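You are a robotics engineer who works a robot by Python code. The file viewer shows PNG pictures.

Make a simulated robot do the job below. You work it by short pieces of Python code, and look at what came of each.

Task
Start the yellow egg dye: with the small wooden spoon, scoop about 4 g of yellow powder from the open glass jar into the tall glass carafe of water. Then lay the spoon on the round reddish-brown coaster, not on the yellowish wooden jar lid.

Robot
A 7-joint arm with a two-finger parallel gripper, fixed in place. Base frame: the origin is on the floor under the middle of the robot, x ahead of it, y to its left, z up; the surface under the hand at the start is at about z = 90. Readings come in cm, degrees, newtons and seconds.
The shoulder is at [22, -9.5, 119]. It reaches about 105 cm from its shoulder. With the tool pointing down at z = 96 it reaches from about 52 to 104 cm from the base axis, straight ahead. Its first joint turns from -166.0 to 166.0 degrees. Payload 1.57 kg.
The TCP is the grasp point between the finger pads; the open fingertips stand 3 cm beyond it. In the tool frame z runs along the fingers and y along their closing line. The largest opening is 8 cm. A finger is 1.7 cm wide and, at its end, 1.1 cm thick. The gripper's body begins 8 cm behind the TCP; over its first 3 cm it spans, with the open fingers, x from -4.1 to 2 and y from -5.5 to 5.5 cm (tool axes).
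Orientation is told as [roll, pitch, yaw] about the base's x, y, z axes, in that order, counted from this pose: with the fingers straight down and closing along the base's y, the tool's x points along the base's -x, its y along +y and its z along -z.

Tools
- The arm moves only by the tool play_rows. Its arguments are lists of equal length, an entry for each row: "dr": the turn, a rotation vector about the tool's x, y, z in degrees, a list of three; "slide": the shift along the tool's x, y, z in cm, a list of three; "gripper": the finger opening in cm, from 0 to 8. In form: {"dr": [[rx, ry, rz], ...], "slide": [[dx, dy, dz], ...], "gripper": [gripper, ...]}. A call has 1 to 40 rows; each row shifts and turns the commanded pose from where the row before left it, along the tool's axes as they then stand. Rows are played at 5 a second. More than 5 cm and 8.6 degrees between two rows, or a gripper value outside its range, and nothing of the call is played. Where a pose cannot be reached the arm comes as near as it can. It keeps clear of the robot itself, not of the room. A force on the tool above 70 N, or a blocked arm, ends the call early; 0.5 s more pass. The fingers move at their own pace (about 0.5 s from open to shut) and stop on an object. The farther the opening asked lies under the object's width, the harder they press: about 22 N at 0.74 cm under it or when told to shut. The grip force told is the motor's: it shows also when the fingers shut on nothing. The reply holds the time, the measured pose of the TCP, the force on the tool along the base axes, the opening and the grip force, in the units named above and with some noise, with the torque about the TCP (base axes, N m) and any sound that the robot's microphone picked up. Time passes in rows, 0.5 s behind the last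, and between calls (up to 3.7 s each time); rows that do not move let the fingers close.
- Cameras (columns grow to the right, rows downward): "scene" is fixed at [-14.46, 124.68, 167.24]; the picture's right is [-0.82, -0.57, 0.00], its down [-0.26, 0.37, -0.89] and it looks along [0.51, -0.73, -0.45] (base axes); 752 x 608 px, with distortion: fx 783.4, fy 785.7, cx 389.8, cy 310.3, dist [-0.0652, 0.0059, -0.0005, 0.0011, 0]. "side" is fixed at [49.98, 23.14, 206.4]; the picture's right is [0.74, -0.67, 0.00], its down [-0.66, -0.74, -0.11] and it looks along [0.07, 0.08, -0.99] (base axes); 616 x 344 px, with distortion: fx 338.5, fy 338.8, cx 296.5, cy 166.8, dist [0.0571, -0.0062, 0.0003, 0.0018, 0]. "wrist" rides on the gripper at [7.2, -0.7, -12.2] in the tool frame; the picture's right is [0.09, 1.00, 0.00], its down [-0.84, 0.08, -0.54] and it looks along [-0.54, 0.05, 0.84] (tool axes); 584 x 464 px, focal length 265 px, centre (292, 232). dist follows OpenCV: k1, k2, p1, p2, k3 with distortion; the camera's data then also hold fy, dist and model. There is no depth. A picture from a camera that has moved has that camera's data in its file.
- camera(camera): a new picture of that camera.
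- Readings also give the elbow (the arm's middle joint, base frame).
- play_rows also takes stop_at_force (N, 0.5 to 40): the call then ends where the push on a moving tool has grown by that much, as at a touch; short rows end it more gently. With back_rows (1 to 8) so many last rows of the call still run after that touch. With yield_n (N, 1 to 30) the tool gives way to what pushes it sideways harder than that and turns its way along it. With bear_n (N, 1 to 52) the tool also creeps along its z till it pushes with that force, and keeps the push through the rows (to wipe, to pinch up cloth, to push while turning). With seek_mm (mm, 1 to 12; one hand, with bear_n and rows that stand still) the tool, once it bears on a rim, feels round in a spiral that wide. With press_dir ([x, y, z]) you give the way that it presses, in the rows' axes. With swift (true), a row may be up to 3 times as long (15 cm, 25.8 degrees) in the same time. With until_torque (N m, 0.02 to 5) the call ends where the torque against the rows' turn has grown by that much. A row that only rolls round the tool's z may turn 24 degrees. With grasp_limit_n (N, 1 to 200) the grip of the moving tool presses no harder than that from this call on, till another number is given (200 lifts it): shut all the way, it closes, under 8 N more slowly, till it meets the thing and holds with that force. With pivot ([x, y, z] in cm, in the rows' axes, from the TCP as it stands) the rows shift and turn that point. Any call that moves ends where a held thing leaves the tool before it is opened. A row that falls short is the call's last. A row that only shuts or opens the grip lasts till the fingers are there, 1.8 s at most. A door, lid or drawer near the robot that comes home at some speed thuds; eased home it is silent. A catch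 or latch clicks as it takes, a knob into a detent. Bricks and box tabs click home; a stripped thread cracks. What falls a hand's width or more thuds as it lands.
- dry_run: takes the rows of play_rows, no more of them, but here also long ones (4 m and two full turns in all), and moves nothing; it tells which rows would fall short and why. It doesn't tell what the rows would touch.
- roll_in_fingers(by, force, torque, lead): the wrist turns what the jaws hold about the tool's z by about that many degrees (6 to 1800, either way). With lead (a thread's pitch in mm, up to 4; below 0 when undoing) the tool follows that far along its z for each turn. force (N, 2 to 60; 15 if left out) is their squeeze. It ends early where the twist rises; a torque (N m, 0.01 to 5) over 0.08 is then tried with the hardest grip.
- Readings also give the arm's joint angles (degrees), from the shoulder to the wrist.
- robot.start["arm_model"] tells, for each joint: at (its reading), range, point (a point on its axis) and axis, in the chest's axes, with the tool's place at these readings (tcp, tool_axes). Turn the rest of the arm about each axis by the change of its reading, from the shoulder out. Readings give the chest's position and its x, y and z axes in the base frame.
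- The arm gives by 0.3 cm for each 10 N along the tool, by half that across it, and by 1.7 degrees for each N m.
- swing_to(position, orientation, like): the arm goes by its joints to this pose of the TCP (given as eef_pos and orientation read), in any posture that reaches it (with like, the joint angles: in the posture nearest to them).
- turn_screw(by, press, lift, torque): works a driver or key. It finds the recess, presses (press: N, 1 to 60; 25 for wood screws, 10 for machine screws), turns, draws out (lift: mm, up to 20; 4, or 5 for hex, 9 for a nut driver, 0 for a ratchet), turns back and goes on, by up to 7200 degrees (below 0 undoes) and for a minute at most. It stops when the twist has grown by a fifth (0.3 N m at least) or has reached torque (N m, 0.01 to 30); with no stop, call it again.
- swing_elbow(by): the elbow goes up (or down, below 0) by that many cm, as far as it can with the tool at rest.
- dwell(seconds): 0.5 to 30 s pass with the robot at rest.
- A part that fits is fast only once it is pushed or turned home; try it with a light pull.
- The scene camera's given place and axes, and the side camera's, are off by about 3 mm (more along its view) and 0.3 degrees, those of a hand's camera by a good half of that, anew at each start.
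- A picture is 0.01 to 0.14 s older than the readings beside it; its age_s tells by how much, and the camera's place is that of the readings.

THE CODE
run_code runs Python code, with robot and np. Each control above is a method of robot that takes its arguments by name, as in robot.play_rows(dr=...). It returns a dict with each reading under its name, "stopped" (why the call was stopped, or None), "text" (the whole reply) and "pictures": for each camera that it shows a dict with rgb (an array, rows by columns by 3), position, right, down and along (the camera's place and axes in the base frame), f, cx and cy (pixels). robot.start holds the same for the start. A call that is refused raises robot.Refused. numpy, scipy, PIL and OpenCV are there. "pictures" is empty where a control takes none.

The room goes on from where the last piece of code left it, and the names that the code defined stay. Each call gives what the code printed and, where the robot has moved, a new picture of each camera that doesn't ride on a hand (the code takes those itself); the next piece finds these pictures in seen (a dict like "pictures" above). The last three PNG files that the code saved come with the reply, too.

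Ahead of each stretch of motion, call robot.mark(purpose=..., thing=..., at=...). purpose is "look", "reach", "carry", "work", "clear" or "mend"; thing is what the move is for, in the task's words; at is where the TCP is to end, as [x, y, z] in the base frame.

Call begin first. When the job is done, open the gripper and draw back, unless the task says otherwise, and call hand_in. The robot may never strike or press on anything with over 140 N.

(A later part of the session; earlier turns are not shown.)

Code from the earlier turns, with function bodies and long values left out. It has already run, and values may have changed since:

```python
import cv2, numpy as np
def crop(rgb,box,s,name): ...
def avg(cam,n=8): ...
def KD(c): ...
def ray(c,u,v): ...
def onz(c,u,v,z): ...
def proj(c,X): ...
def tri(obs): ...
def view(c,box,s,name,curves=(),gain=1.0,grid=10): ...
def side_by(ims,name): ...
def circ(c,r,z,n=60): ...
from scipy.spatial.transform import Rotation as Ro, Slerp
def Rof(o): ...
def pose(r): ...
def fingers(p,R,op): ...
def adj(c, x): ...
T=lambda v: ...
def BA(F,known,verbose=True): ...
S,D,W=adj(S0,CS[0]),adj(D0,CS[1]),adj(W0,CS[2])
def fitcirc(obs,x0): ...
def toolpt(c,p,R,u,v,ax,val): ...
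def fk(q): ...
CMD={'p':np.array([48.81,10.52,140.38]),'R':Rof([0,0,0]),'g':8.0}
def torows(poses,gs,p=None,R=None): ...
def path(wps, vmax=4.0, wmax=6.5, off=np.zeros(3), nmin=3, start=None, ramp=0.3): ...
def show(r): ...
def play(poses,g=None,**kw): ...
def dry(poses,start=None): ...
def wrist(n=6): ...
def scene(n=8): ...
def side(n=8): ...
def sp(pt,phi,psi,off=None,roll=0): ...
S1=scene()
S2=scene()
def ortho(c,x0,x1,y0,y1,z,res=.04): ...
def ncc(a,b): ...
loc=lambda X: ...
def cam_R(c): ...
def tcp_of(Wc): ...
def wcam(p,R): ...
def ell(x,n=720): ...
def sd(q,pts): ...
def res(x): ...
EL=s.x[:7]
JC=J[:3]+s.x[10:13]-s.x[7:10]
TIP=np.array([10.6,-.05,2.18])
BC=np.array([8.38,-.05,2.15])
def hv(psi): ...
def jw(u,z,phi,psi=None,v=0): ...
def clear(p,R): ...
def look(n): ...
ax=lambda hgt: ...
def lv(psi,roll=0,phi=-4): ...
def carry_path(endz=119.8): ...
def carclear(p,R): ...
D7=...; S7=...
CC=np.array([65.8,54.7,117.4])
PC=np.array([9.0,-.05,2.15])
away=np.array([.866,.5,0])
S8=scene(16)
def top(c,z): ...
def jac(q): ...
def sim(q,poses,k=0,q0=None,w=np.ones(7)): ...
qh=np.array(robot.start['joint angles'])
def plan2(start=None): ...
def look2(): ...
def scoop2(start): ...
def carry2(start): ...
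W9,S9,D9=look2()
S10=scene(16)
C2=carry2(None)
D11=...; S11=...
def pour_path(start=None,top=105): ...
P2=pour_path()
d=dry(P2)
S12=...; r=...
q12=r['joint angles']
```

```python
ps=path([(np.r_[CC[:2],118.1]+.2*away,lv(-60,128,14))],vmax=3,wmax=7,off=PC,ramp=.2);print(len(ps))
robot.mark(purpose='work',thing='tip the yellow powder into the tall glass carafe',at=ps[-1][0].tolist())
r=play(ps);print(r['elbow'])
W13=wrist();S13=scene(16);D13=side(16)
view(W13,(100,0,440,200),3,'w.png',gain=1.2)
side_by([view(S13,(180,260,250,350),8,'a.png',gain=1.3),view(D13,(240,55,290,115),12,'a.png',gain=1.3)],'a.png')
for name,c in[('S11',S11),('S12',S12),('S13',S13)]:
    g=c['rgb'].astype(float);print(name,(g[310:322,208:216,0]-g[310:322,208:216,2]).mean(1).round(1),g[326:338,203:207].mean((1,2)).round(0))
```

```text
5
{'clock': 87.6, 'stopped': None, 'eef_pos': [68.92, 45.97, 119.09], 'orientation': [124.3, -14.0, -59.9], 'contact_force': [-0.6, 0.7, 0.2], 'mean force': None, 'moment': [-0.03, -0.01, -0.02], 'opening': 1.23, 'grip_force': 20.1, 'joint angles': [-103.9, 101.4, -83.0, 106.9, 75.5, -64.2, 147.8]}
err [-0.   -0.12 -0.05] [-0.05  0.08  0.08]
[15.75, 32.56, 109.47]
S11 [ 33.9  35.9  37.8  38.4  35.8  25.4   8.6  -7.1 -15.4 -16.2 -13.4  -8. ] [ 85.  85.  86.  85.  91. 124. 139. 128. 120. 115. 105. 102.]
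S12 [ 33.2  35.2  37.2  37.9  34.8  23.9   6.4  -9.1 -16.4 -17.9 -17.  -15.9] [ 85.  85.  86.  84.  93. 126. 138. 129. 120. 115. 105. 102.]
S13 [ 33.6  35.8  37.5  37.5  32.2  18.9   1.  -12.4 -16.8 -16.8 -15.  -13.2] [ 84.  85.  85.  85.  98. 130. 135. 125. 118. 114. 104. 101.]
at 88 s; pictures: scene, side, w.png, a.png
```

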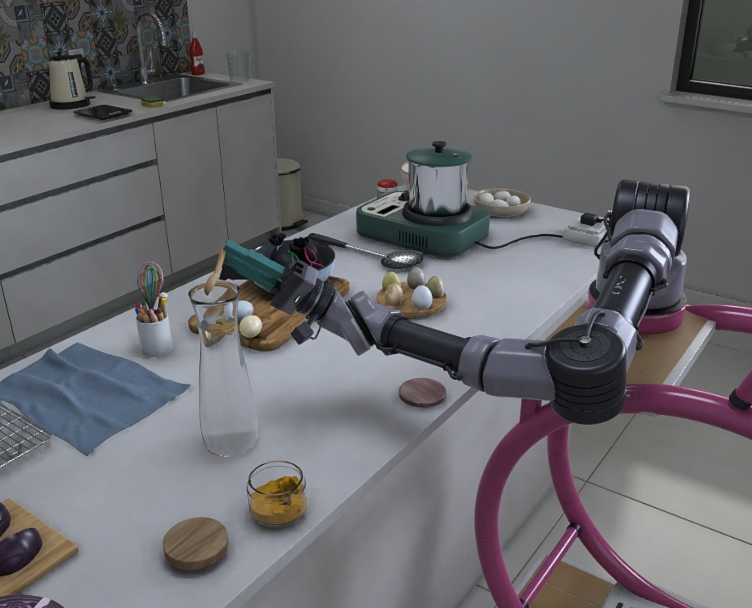

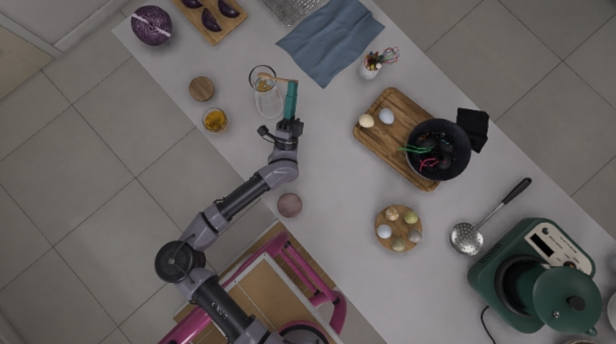

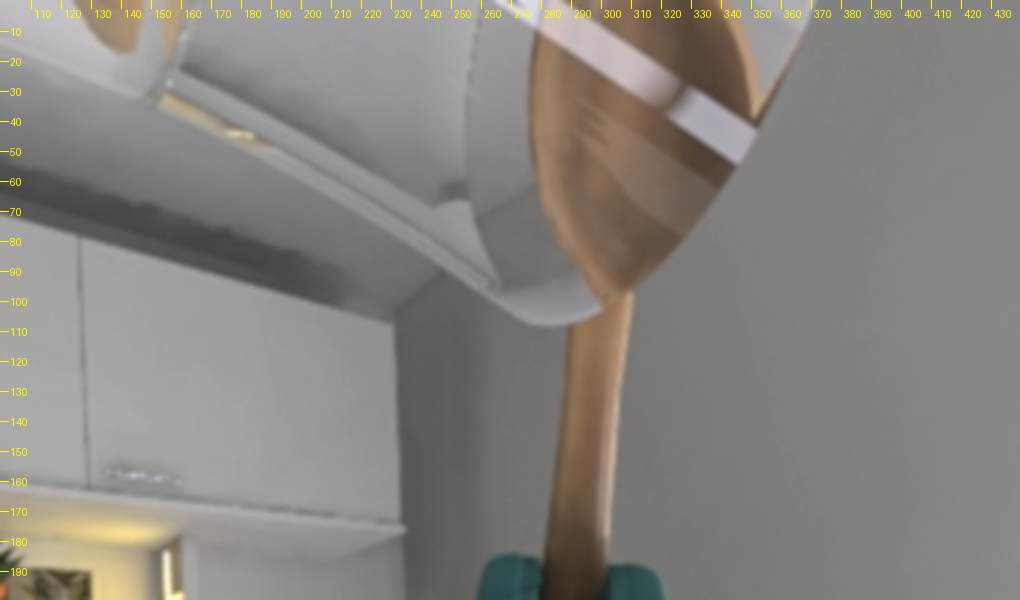

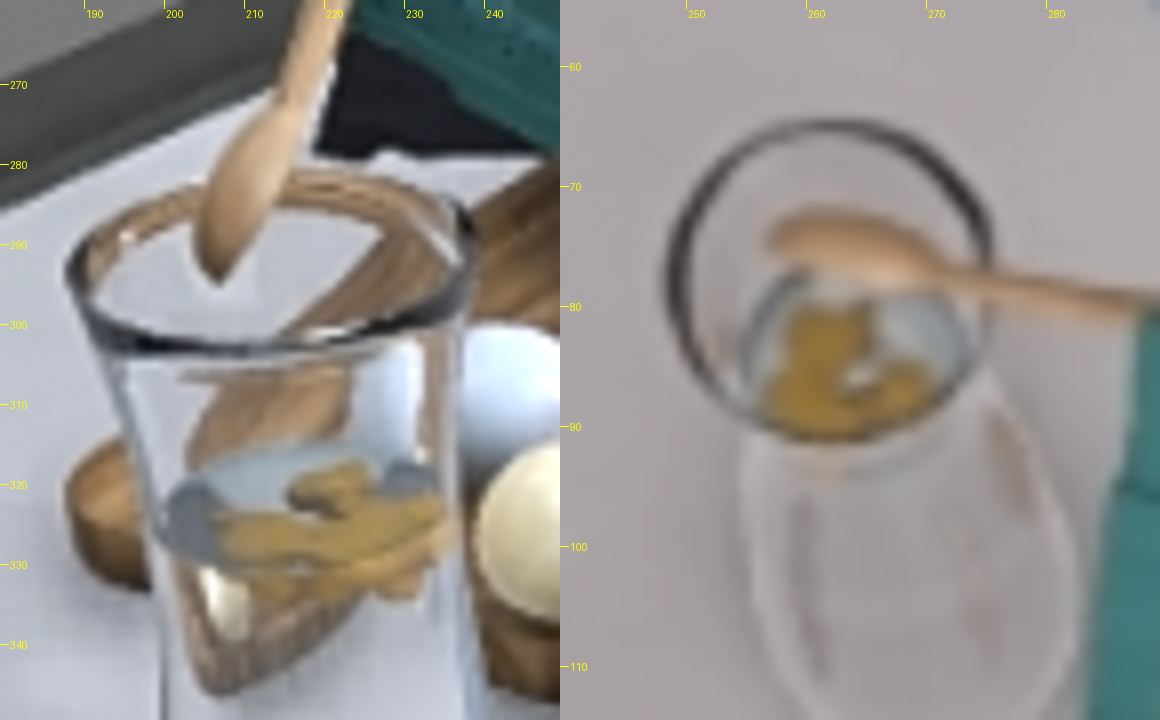

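```python
q13=r['joint angles']
def jw3(u,z,phi,roll,v=0,psi=-43):
    p_,_=jw(u,z,phi,psi,v);return (p_,lv(psi,roll,phi))
print(jw3(0,0,0,0,1)[0]-JC*[1,1,0])
entry=jw3(.6,98.2,55,15,.4)
def plan3():
    return path([(np.array([64.6,56.0,121.5]),lv(-60,108,12)),(np.array([59.5,57,122]),lv(-57,70,14)),(np.array([51,60,117]),lv(-50,36,26)),(np.array([48,62.6,106]),lv(-45,19,44)),entry],vmax=2.8,wmax=7,off=TIP,ramp=.18)
def scoop3(start):
    return path([jw3(-.1,94.2,64,19,.5),jw3(0,92,64,19,.5),jw3(1.2,91.5,56,16,.4),jw3(2.6,91.55,47.5,12,.2),jw3(3.05,92.2,41.3,8,.1),jw3(3.1,93.5,33,4),jw3(3.05,95.2,21.5,1),jw3(2.95,97.2,10,0),jw3(2.9,98.8,6,0)],vmax=.6,wmax=3.5,off=TIP,ramp=.12,start=start)
def carry3(start):
    return path([(np.array([47.3,62.5,107]),lv(-43,0,2)),(np.array([51.2,60,118]),lv(-48,0,-2)),(np.array([58,57.5,120.8]),lv(-55,0,-3)),(np.array([CC[0],CC[1],119.8]),lv(-60,0,-3))],vmax=1.8,wmax=4,off=BC,ramp=.25,start=start)
ret=plan3();A3=scoop3(ret[-1]);C3=carry3(A3[-1]);allp=ret+A3+C3;print(len(ret),len(A3),len(C3))
for k in(0.003,):
    Q=sim(q13,allp,k,qh);print('k',k,'max step',np.abs(np.diff(Q,axis=0)).max(0))
    for i in range(0,len(Q),4): print(i,Q[i].round(0),fk(Q[i])[2][3].round(0),fk(Q[i])[2][5].round(0),*carclear(*allp[i]),*clear(*allp[i]))
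print('reach',max(np.linalg.norm(p_-22.5*R_[:,2]-[22,-9.5,119]) for p_,R_ in allp))
print([tuple(map(float,carclear(*q))) for q in ret]);print(np.min([clear(*q) for q in A3+C3],0),np.min([carclear(*q) for q in A3+C3],0))
_=dry(ret);_=dry(ret+A3);_=dry(allp)
```

```text
[0.68 0.73 0.  ]
25 34 27
k 0.003 max step [ 2.85  6.93  6.07  6.4  10.42 12.95  7.05]
0 [-104.  101.  -83.  107.   75.  -64.  148.] [ 16.  33. 110.] [ 54.  34. 107.] 0.0 7.4 25.37 28.4 117.16
4 [-109.   82.  -82.  114.   44.  -53.  149.] [ 12.  33. 124.] [ 50.  34. 117.] 3.0 8.3 28.03 30.83 120.55
8 [-114.   55.  -76.  112.    6.  -22.  137.] [ 11.  25. 143.] [ 46.  36. 130.] 3.5 11.4 26.9 29.51 121.0
12 [-108.   37.  -59.   97.  -18.   24.  116.] [ 16.  18. 152.] [ 43.  43. 139.] 5.4 15.8 23.9 26.34 119.94
16 [-100.   47.  -47.   74.  -24.   67.   94.] [ 19.  24. 147.] [ 40.  56. 139.] 5.1 15.8 17.4 19.68 113.99
20 [-97.  67. -47.  51. -35.  95.  82.] [ 20.  32. 133.] [ 36.  66. 127.] 8.1 14.0 7.27 9.65 103.09
24 [-95.  75. -49.  42. -40. 103.  79.] [ 21.  33. 127.] [ 35.  69. 121.] 9.0 15.7 3.07 5.19 98.15
28 [-96.  77. -50.  42. -42. 102.  80.] [ 20.  34. 126.] [ 33.  69. 118.] 9.2 16.9 2.42 4.21 96.99
32 [-98.  81. -51.  41. -44. 102.  82.] [ 19.  34. 123.] [ 32.  69. 115.] 9.5 18.4 1.4 2.23 94.67
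36 [-97.  83. -50.  40. -44. 101.  83.] [ 20.  34. 122.] [ 32.  69. 112.] 9.3 18.7 1.26 0.78 92.18
40 [-94.  80. -45.  40. -38. 100.  85.] [ 22.  34. 124.] [ 35.  69. 115.] 9.0 16.8 1.53 0.55 91.44
44 [-89.  77. -39.  38. -32. 102.  82.] [ 25.  34. 126.] [ 39.  69. 118.] 8.5 13.8 0.48 0.41 92.13
48 [-84.  71. -33.  43. -24.  98.  81.] [ 29.  32. 130.] [ 45.  67. 121.] 7.3 9.8 0.47 0.49 93.98
52 [-79.  65. -26.  51. -14.  89.  79.] [ 32.  30. 134.] [ 50.  63. 123.] 6.5 5.9 0.58 0.88 95.92
56 [-75.  62. -22.  55.  -9.  84.  77.] [ 34.  29. 136.] [ 53.  60. 124.] 6.3 4.3 1.88 2.18 97.89
60 [-75.  61. -22.  55.  -9.  84.  77.] [ 34.  29. 137.] [ 53.  60. 125.] 6.3 4.2 2.38 2.71 98.46
64 [-74.  58. -21.  56. -10.  87.  75.] [ 34.  27. 139.] [ 53.  59. 129.] 7.0 3.4 6.66 7.03 103.0
68 [-73.  53. -20.  55. -11.  93.  71.] [ 34.  25. 142.] [ 55.  57. 136.] 6.7 3.8 13.75 13.88 110.08
72 [-70.  49. -21.  53. -13. 100.  69.] [ 36.  23. 145.] [ 58.  55. 142.] 3.7 9.3 19.91 20.45 116.19
76 [-65.  49. -22.  49. -14. 105.  68.] [ 38.  22. 145.] [ 63.  51. 145.] 1.7 12.3 23.58 24.64 119.17
80 [-59.  51. -22.  44. -14. 109.  67.] [ 42.  21. 143.] [ 69.  48. 145.] 2.0 12.6 25.63 27.2 119.12
84 [-56.  53. -22.  41. -14. 110.  66.] [ 44.  21. 142.] [ 72.  47. 144.] 1.4 12.4 26.44 28.25 118.39
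reach 80.18844659523306
[(0.0, 7.4), (0.1, 7.5), (1.1, 7.6), (2.3, 7.9), (3.0, 8.3), (3.2, 8.8), (3.3, 9.5), (3.4, 10.4), (3.5, 11.4), (3.7, 12.5), (4.1, 13.7), (4.7, 14.8), (5.4, 15.8), (5.6, 16.4), (5.6, 16.7), (5.4, 16.4), (5.1, 15.8), (5.5, 15.0), (6.5, 14.3), (7.4, 13.9), (8.1, 14.0), (8.7, 14.6), (8.9, 15.2), (8.9, 15.6), (9.0, 15.7)]
[ 0.45  0.4  91.44] [1.4 2.8]
every row is in reach
every row is in reach
every row is in reach
at 88 s; pictures: scene, side
```

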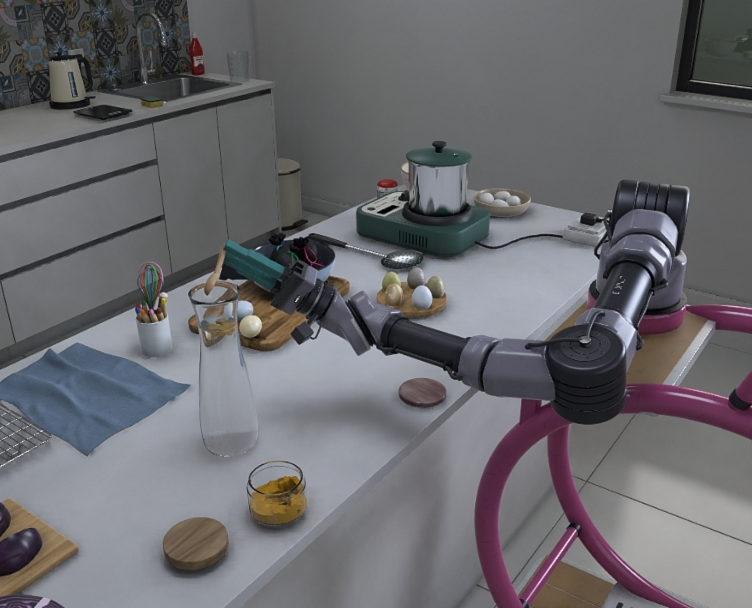

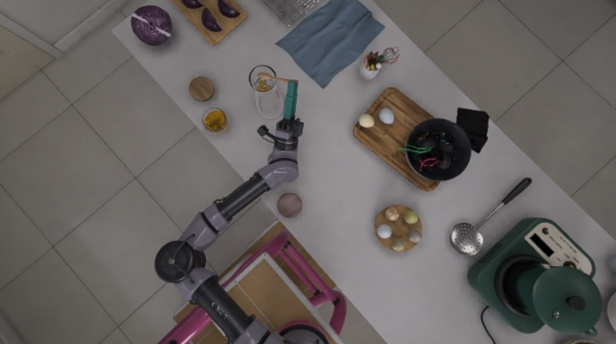

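```python
robot.mark(purpose='carry',thing='small wooden spoon back to the open glass jar',at=ret[-1][0].tolist())
r=play(ret)
if not r['stopped'] and np.linalg.norm(pose(r)[0]-CMD['p'])<.36 and abs(r['opening']-1.23)<.05:
    robot.mark(purpose='work',thing='scoop yellow powder from the open glass jar',at=A3[-1][0].tolist())
    r=play(A3);print(r['elbow'])
W14,S14,D14=look2();P14,R14=CMD['p'].copy(),CMD['R'].copy()
```

```text
{'clock': 93.6, 'stopped': None, 'eef_pos': [50.97, 59.97, 107.87], 'orientation': [11.4, -54.7, -43.1], 'contact_force': [0.8, 0.9, 0.3], 'mean force': None, 'moment': [-0.03, 0.01, 0.02], 'opening': 1.23, 'grip_force': 20.5, 'joint angles': [-95.9, 75.4, -49.6, 42.5, -38.2, 102.2, 79.4]}
err [-0.01  0.02 -0.24] [ 0.2   0.22 -0.1 ]
{'clock': 100.4, 'stopped': None, 'eef_pos': [53.82, 57.65, 101.91], 'orientation': [-3.5, -5.9, -43.2], 'contact_force': [0.1, -0.9, -0.1], 'mean force': None, 'moment': [-0.02, -0.02, -0.03], 'opening': 1.23, 'grip_force': 19.6, 'joint angles': [-77.0, 62.0, -25.5, 55.6, -5.8, 84.4, 75.3]}
err [ 0.02  0.1  -0.16] [ 0.14  0.01 -0.19]
[32.73, 29.08, 136.14]
at 100 s; pictures: scene, side, w.png, a.png, b.png
```

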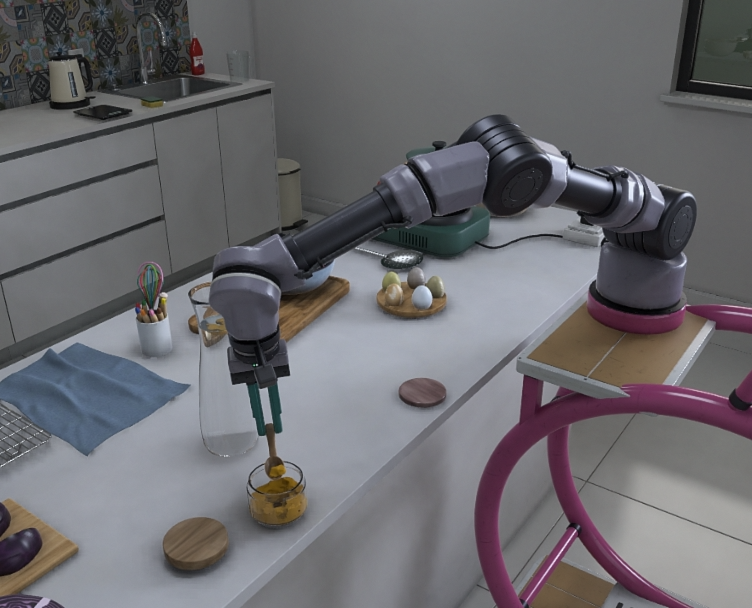

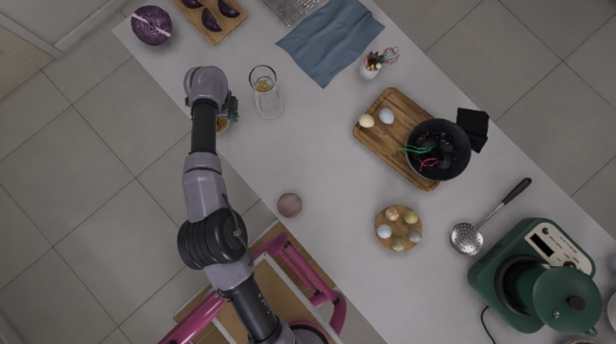

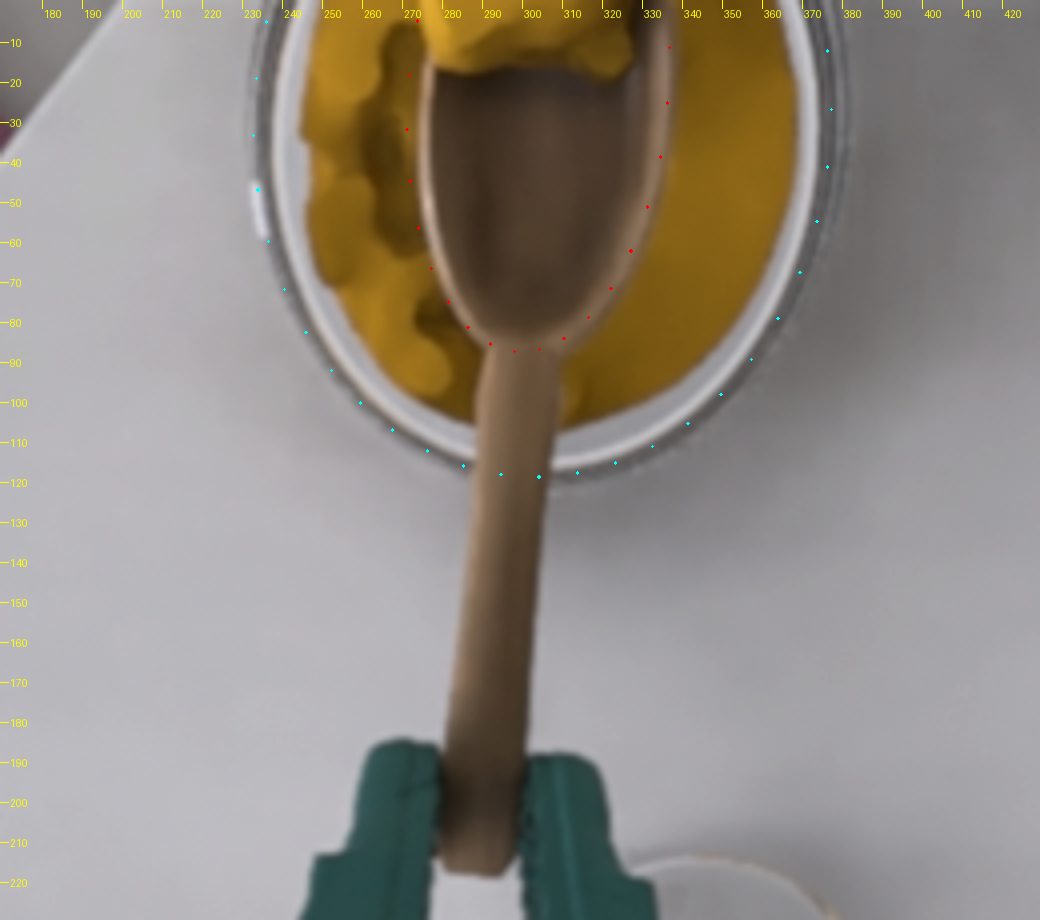

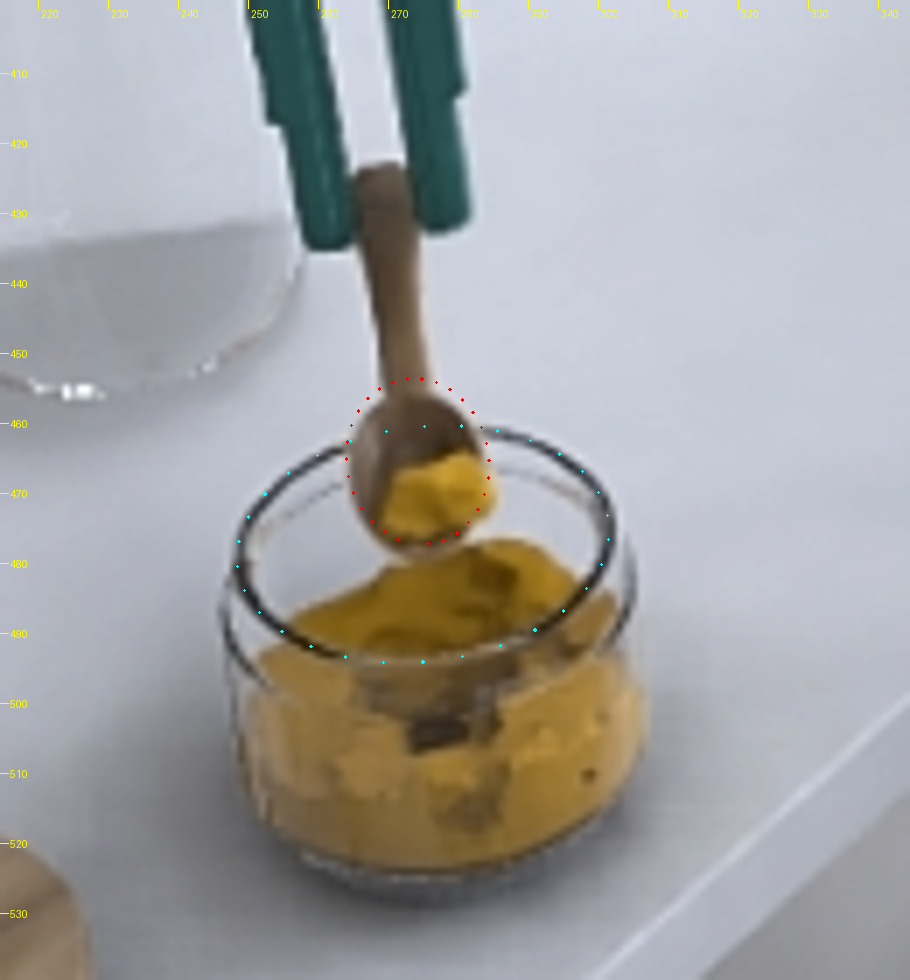

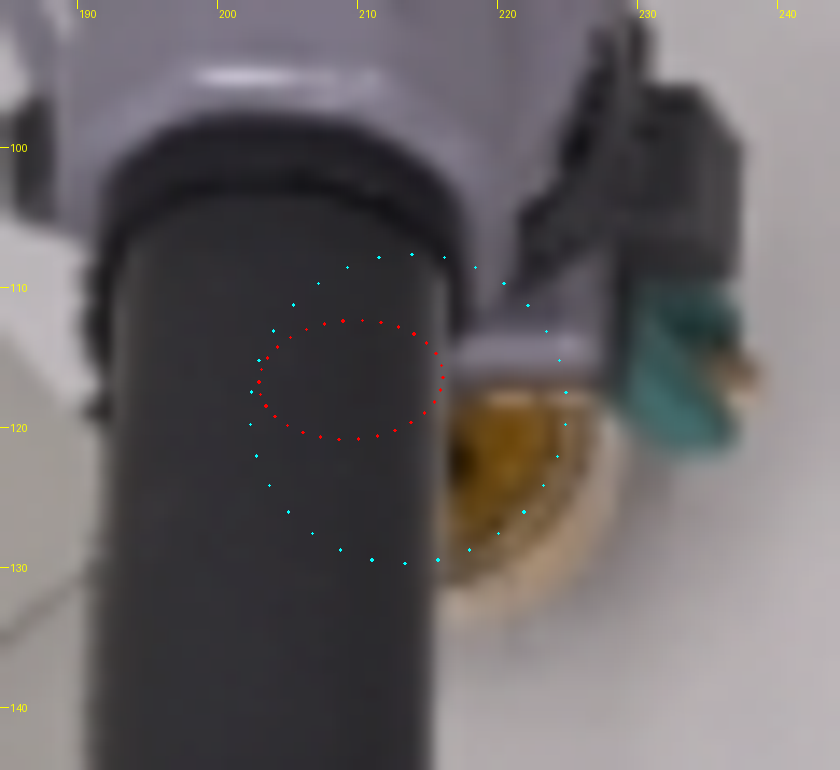

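```python
robot.mark(purpose='carry',thing='spoonful of yellow powder to the tall glass carafe',at=C3[-1][0].tolist())
r=play(C3)
W15=wrist();S15=scene(16);D15=side(16)
view(W15,(170,0,430,230),4,'w.png',gain=1.2)
side_by([view(c,(197,260,229,292),16,'a.png',gain=1.3) for c in(S7,S11,S15)],'a.png')
side_by([view(c,(246,62,280,94),15,'b.png',gain=1.4) for c in(D7,D11,D15)],'b.png')
P3=path([(np.r_[CC[:2],118.7]+.8*away,lv(-60,40,4)),(np.r_[CC[:2],118.3]+.7*away,lv(-60,75,8)),(np.r_[CC[:2],118.1]+.2*away,lv(-60,128,14))],vmax=3,wmax=6.5,off=PC,ramp=.18)
Q=sim(r['joint angles'],P3,.003,qh);print(len(P3),Q[-1].round(0),np.abs(Q).max(0).round(0),np.abs(np.diff(Q,axis=0)).max(0).round(0),fk(Q[-1])[2][3]);_=dry(P3)
```

```text
{'clock': 106.1, 'stopped': None, 'eef_pos': [70.34, 47.45, 121.26], 'orientation': [-3.4, 3.1, -60.1], 'contact_force': [0.1, -0.2, 0.1], 'mean force': None, 'moment': [-0.01, 0.02, -0.02], 'opening': 1.23, 'grip_force': 20.3, 'joint angles': [-57.8, 53.2, -26.2, 43.0, -10.7, 109.0, 65.1]}
err [ 0.14  0.   -0.24] [ 0.19 -0.12 -0.11]
25 [-101.   88.  -72.  107.   76.  -79.  143.] [105.  88.  72. 113.  76. 110. 143.] [ 5.  5.  5.  7.  8. 12.  6.] [ 17.57  33.96 118.92]
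every row is in reach
at 106 s; pictures: scene, side, w.png, a.png, b.png
```

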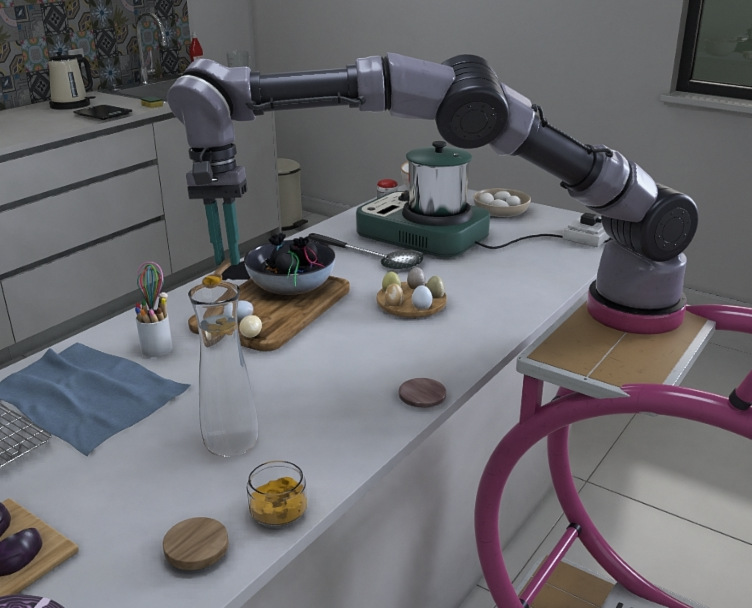

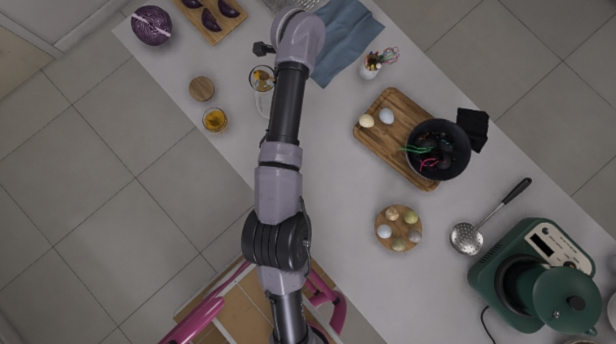

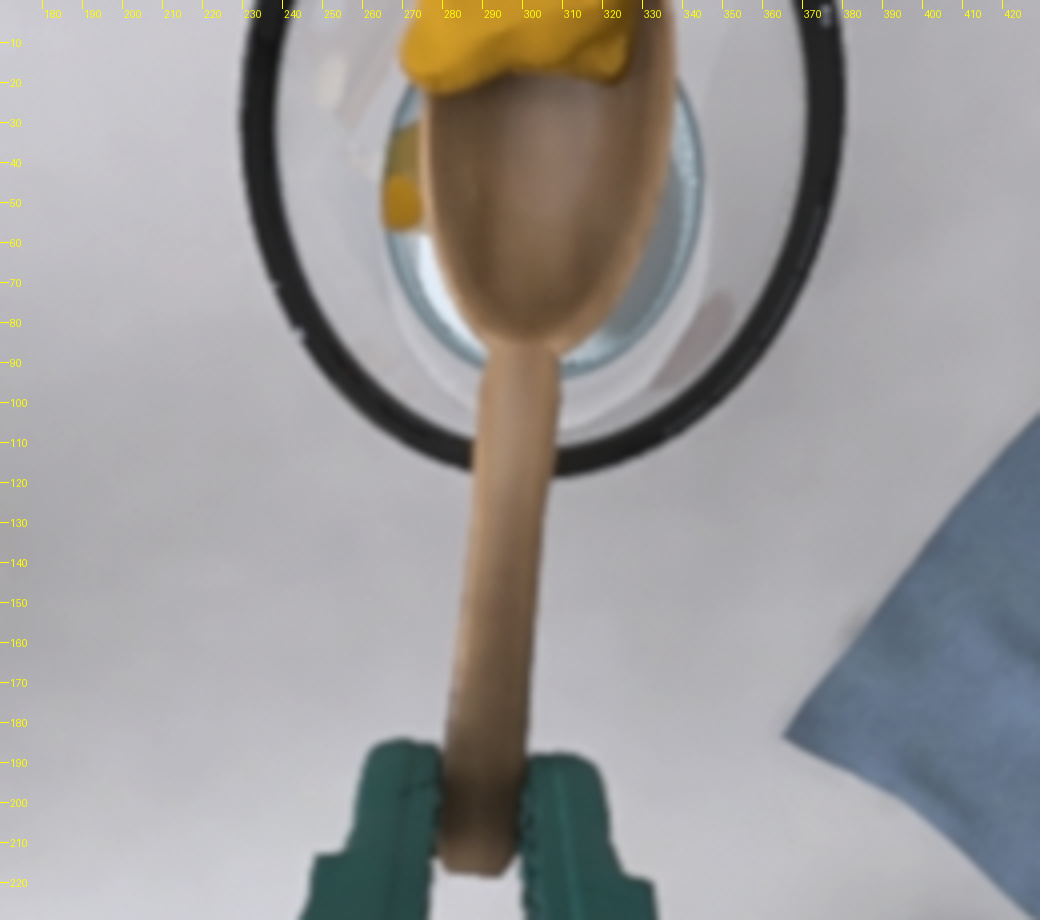

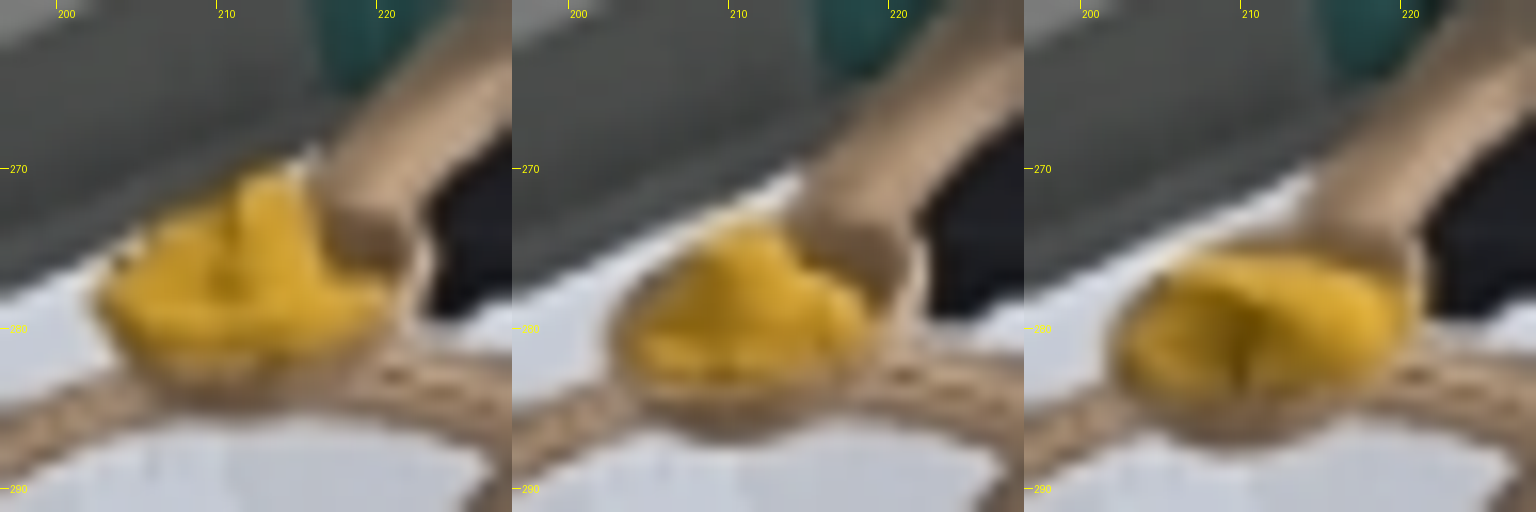

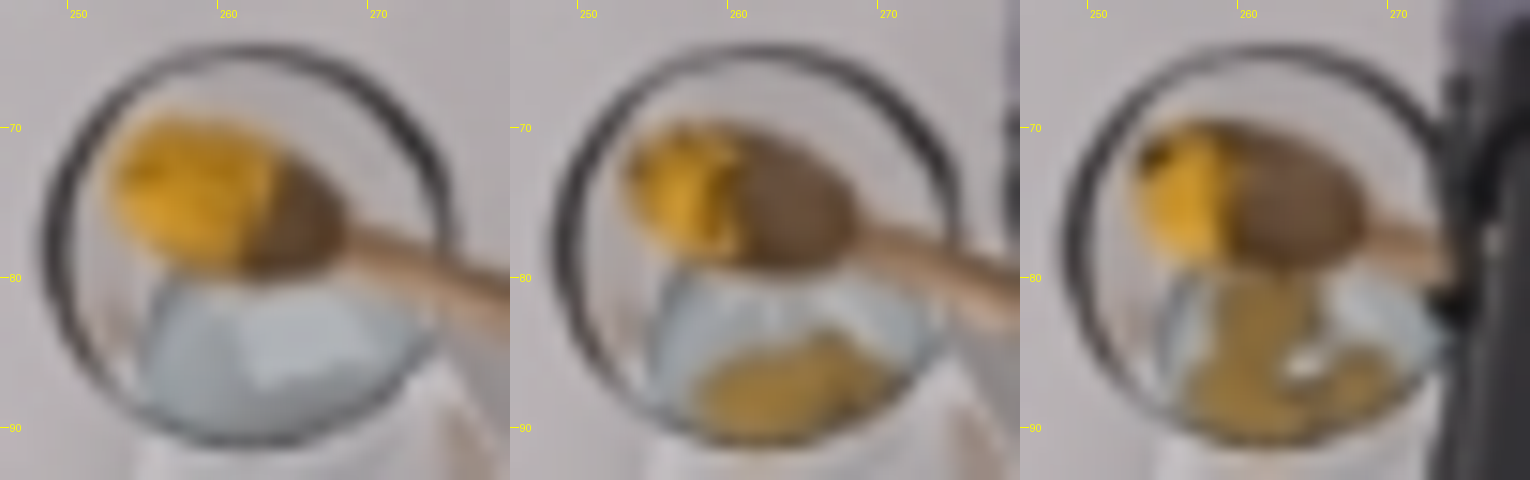

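```python
robot.mark(purpose='work',thing='tip the yellow powder into the tall glass carafe',at=P3[-1][0].tolist())
r=play(P3);print(r['elbow'])
W16=wrist();S16=scene(16);D16=side(16)
view(W16,(100,0,440,200),3,'w.png',gain=1.2)
side_by([view(S16,(180,260,250,350),8,'a.png',gain=1.3),view(D16,(240,55,290,115),12,'a.png',gain=1.3)],'a.png')
view(S16,(150,380,350,560),5,'b.png',gain=1.3)
for name,c in[('S7',S7),('S11',S11),('S12',S12),('S13',S13),('S15',S15),('S16',S16)]:
    g=c['rgb'].astype(float);pr=(g[310:322,208:216,0]-g[310:322,208:216,2]).mean(1);i=np.argmax(pr<10);print(name,round(i-1+(pr[i-1]-10)/(pr[i-1]-pr[i]),2),pr.round(1),g[326:338,203:207].mean((1,2)).round(0))
```

```text
{'clock': 111.5, 'stopped': None, 'eef_pos': [68.81, 46.22, 119.01], 'orientation': [124.6, -13.9, -60.4], 'contact_force': [0.2, 0.3, -0.1], 'mean force': None, 'moment': [-0.02, 0.04, -0.05], 'opening': 1.23, 'grip_force': 19.1, 'joint angles': [-100.4, 86.6, -69.9, 106.5, 76.6, -81.5, 142.0]}
err [-0.11  0.13 -0.13] [ 0.18 -0.12 -0.35]
[17.81, 33.62, 120.59]
S7 7.92 [ 33.6  35.9  37.4  38.9  39.9  40.4  37.   26.5   8.6  -8.1 -16.1 -16.6] [ 84.  86.  87.  87.  86.  85.  96. 121. 128. 115. 106. 100.]
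S11 5.92 [ 33.9  35.9  37.8  38.4  35.8  25.4   8.6  -7.1 -15.4 -16.2 -13.4  -8. ] [ 85.  85.  86.  85.  91. 124. 139. 128. 120. 115. 105. 102.]
S12 5.79 [ 33.2  35.2  37.2  37.9  34.8  23.9   6.4  -9.1 -16.4 -17.9 -17.  -15.9] [ 85.  85.  86.  84.  93. 126. 138. 129. 120. 115. 105. 102.]
S13 5.5 [ 33.6  35.8  37.5  37.5  32.2  18.9   1.  -12.4 -16.8 -16.8 -15.  -13.2] [ 84.  85.  85.  85.  98. 130. 135. 125. 118. 114. 104. 101.]
S15 5.52 [ 33.8  35.6  37.5  37.1  32.2  19.1   1.6 -11.2 -16.2 -15.9 -14.1 -12.8] [ 84.  85.  86.  85.  98. 133. 138. 129. 120. 115. 105. 102.]
S16 1.56 [33.8 35.9 37.2 35.9 28.1 16.5 15.2 33.6 56.8 67.2 62.6 49. ] [ 85.  85.  85.  86.  88. 128. 141. 133. 127. 115. 104. 101.]
at 112 s; pictures: scene, side, w.png, a.png, b.png
```

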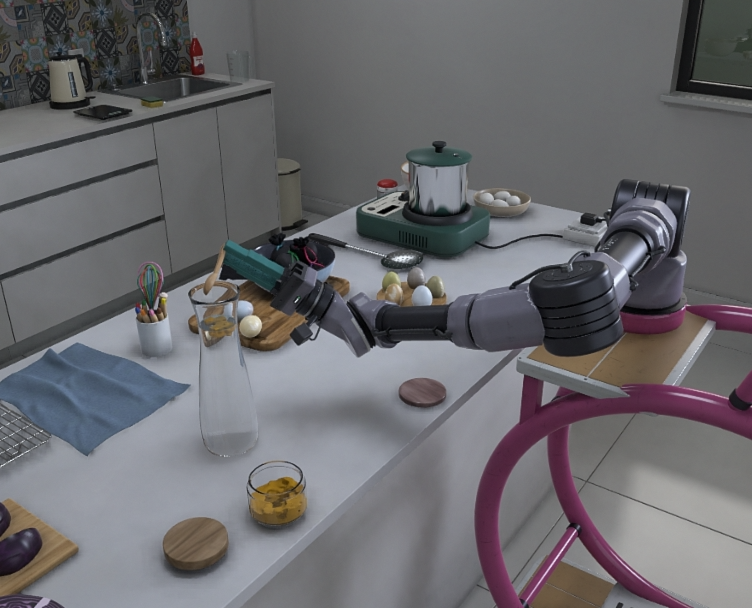

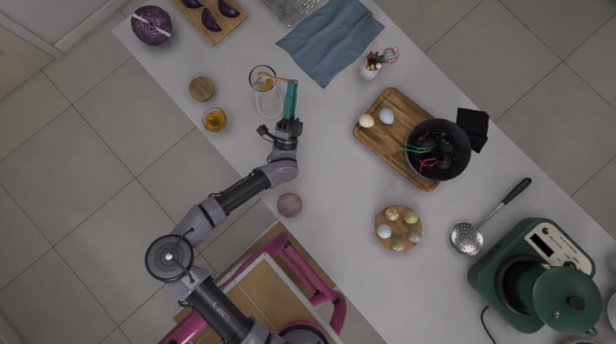

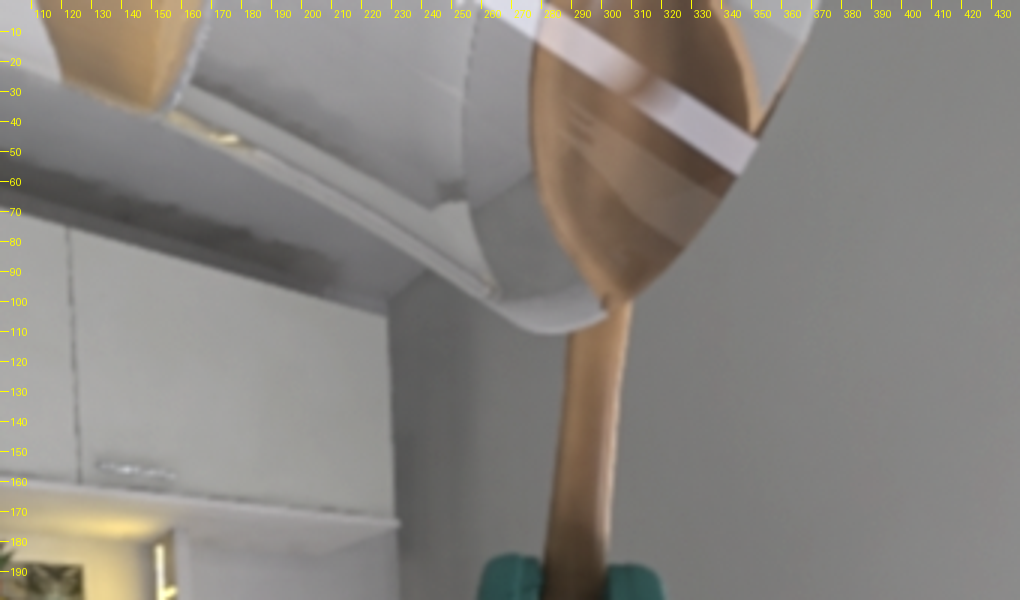

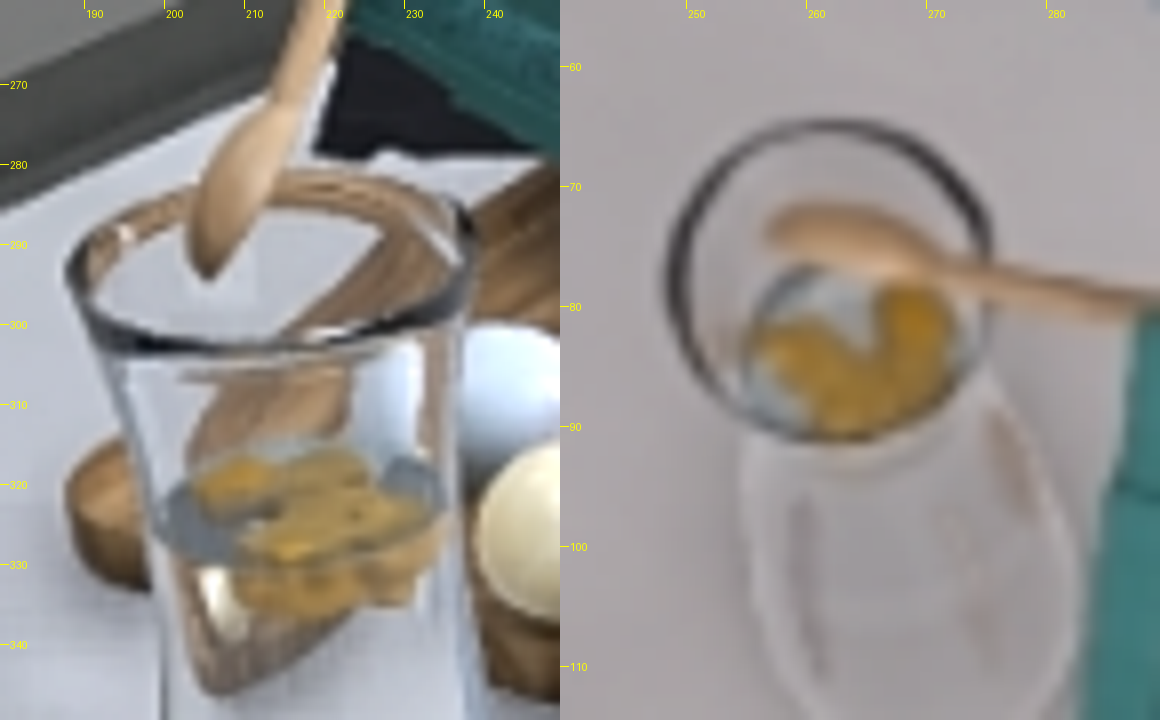

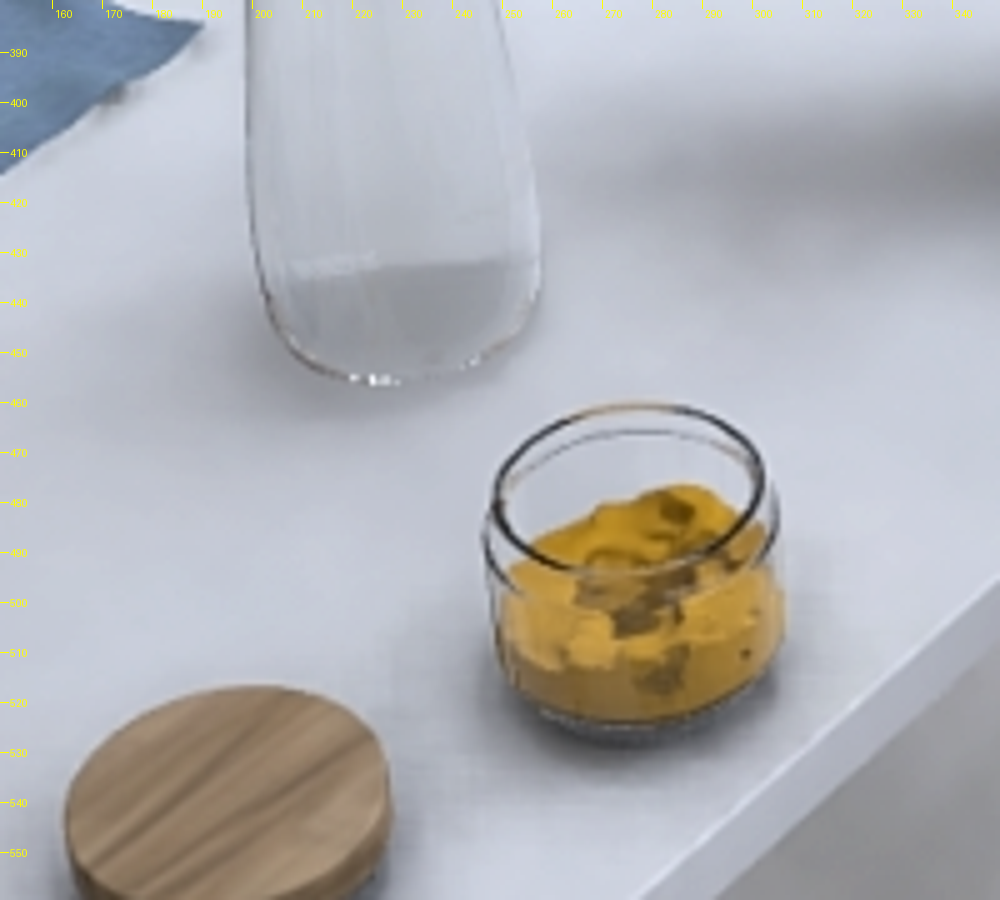

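```python
q16=r['joint angles'];MID=np.array([5.3,0,3.0]);CO=np.array([47.85,24.6,91.25])
def plan4(psi):
    Re=lv(psi,0,0);sl=Slerp([0,1],Ro.from_matrix([CMD['R'],Re]));m0=CMD['p']+CMD['R']@MID
    return path([(m0+[-.6,-.3,3.6],sl(.07).as_matrix()),(np.array([60.5,43,120.5]),sl(.3).as_matrix()),(np.array([51,29,105]),sl(.8).as_matrix()),(CO+[0,0,2.0],Re)],vmax=2.8,wmax=7,off=MID,ramp=.2)
for psi_ in(-60,-30,0,30,60,90,120):
    ps=plan4(psi_);Q=sim(q16,ps,.003,qh);E=np.array([fk(q)[2][3] for q in Q])
    print(psi_,len(ps),Q[-1].round(0),np.abs(Q).max(0).round(0),np.abs(np.diff(Q,axis=0)).max().round(0),E[-1].round(0),E[:,2].min().round(0),[float(carclear(*q)[0]) for q in ps[:10]],robot.dry_run(**torows(ps,[0]*len(ps)))['text'][:60])
```

```text
-60 25 [-50.  32.  -6. 129.   4.  26.  89.] [122.  86.  75. 138.  75.  81. 142.] 13.0 [ 39.  11. 154.] 121.0 [0.0, 0.5, 2.1, 3.2, 3.0, 2.8, 4.6, 7.1, 9.1, 11.0] every row is in reach
-30 25 [-27.  36.  24. 125. -40.  34.  97.] [119.  86.  80. 138.  75.  81. 144.] 51.0 [ 47.   5. 152.] 121.0 [0.0, 0.5, 2.0, 3.1, 2.8, 2.5, 4.6, 7.3, 9.5, 11.6] every row is in reach
0 25 [-97.  60. -66. 121. -94. -64. 188.] [115.  86.  89. 137.  94.  81. 188.] 12.0 [ 21.  29. 140.] 121.0 [0.0, 0.4, 1.9, 2.9, 2.6, 2.3, 4.7, 7.7, 10.0, 12.2] every row is in reach
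30 26 [-106.   81.  -83.  120.  -70.  -92.  165.] [109.  86.  97. 135.  75.  94. 165.] 10.0 [ 14.  33. 126.] 120.0 [0.0, 0.3, 1.6, 2.8, 2.5, 2.0, 4.0, 7.0, 9.5, 11.7] every row is in reach
60 28 [-110.  101.  -97.  121.  -44. -121.  152.] [110. 101. 104. 133.  75. 125. 159.] 8.0 [ 11.  32. 111.] 111.0 [0.0, 0.2, 1.3, 2.6, 2.5, 1.9, 2.6, 5.4, 8.2, 10.3] every row is in reach
90 29 [-110.  116. -108.  123.  -11. -153.  150.] [110. 116. 110. 131.  75. 157. 165.] 9.0 [ 12.  29. 101.] 101.0 [0.0, 0.2, 1.2, 2.4, 2.3, 1.8, 2.1, 4.7, 7.5, 9.7] every row is in reach
120 31 [-113.  118. -109.  128.   30. -195.  160.] [113. 118. 109. 128.  75. 197. 177.] 12.0 [10. 28. 99.] 99.0 [0.0, 0.1, 1.0, 2.2, 2.3, 1.8, 1.3, 3.3, 5.9, 8.2] every row is in reach
at 112 s; pictures: scene, side
```

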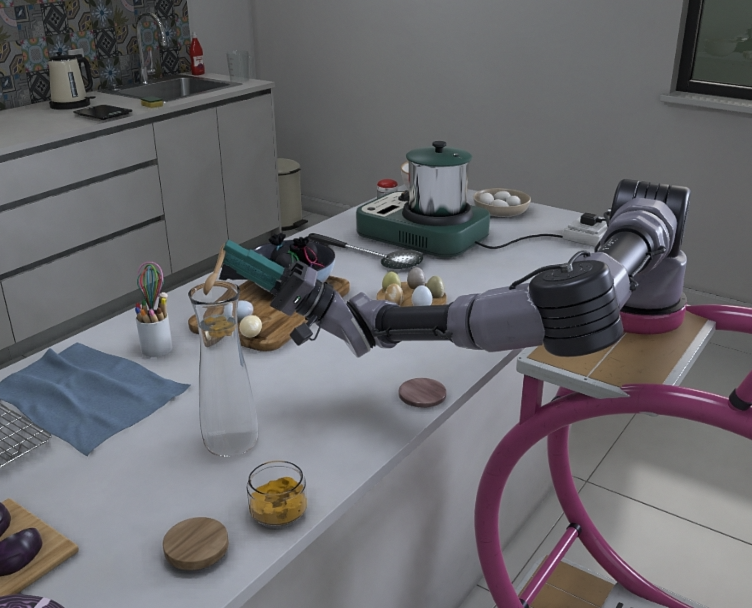

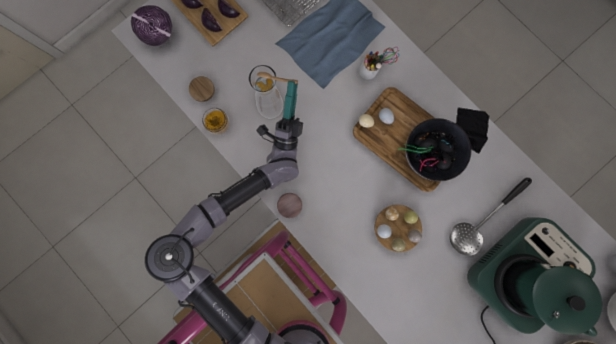

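```python
Re=lv(-62,0,0);sl=Slerp([0,1],Ro.from_matrix([CMD['R'],Re]));m0=CMD['p']+CMD['R']@MID
ps=path([(m0+[-.4,-.3,3.8],sl(.1).as_matrix()),(np.array([61.5,43,120.8]),sl(.42).as_matrix()),(np.array([51,29,105]),sl(.9).as_matrix()),(CO+[0,0,1.8],Re)],vmax=2.8,wmax=7,off=MID,ramp=.2)
Q=sim(q16,ps,.003,qh);st=np.abs(np.diff(Q,axis=0)).max();print(len(ps),Q[-1].round(0),np.abs(Q).max(0).round(0),st,[float(carclear(*q)[0]) for q in ps[:10]])
d=dry(ps)
if st<16 and 'every row is in reach' in d['text']:
    robot.mark(purpose='carry',thing='small wooden spoon to the round reddish-brown coaster',at=(CO-Re@MID).tolist())
    r=play(ps);print(r['elbow'])
    W17=wrist();S17=scene(12);D17=side();p,R=CMD['p'],CMD['R']
    wc=wcam(p,R);wc['rgb']=W17['rgb'];cur=[(p+ell(EL,30)@R.T,'red'),(circ(CO,4.24,CO[2],50),'cyan'),(fingers(p,R,1.3),'red')]
    view(wc,(170,0,430,230),4,'w.png',cur,gain=1.2);view(S17,(385,345,465,420),12,'a.png',cur,gain=1.3)
```

```text
27 [-61.  33. -18. 130.  20.  28.  74.] [117.  86.  72. 130.  75.  81. 142.] 9.451944569031134 [0.0, 0.3, 1.5, 3.1, 3.4, 3.4, 3.2, 3.4, 4.7, 6.4]
every row is in reach
{'clock': 118.0, 'stopped': None, 'eef_pos': [50.4, 20.04, 95.93], 'orientation': [-3.4, -0.1, -62.2], 'contact_force': [-0.3, 0.0, 0.1], 'mean force': None, 'moment': [-0.03, -0.03, -0.02], 'opening': 1.23, 'grip_force': 19.7, 'joint angles': [-62.0, 33.3, -19.2, 130.2, 22.0, 27.8, 73.4]}
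err [-0.1   0.03 -0.11] [ 0.01 -0.22 -0.2 ]
[36.03, 13.82, 153.3]
at 118 s; pictures: scene, side, w.png, a.png
```

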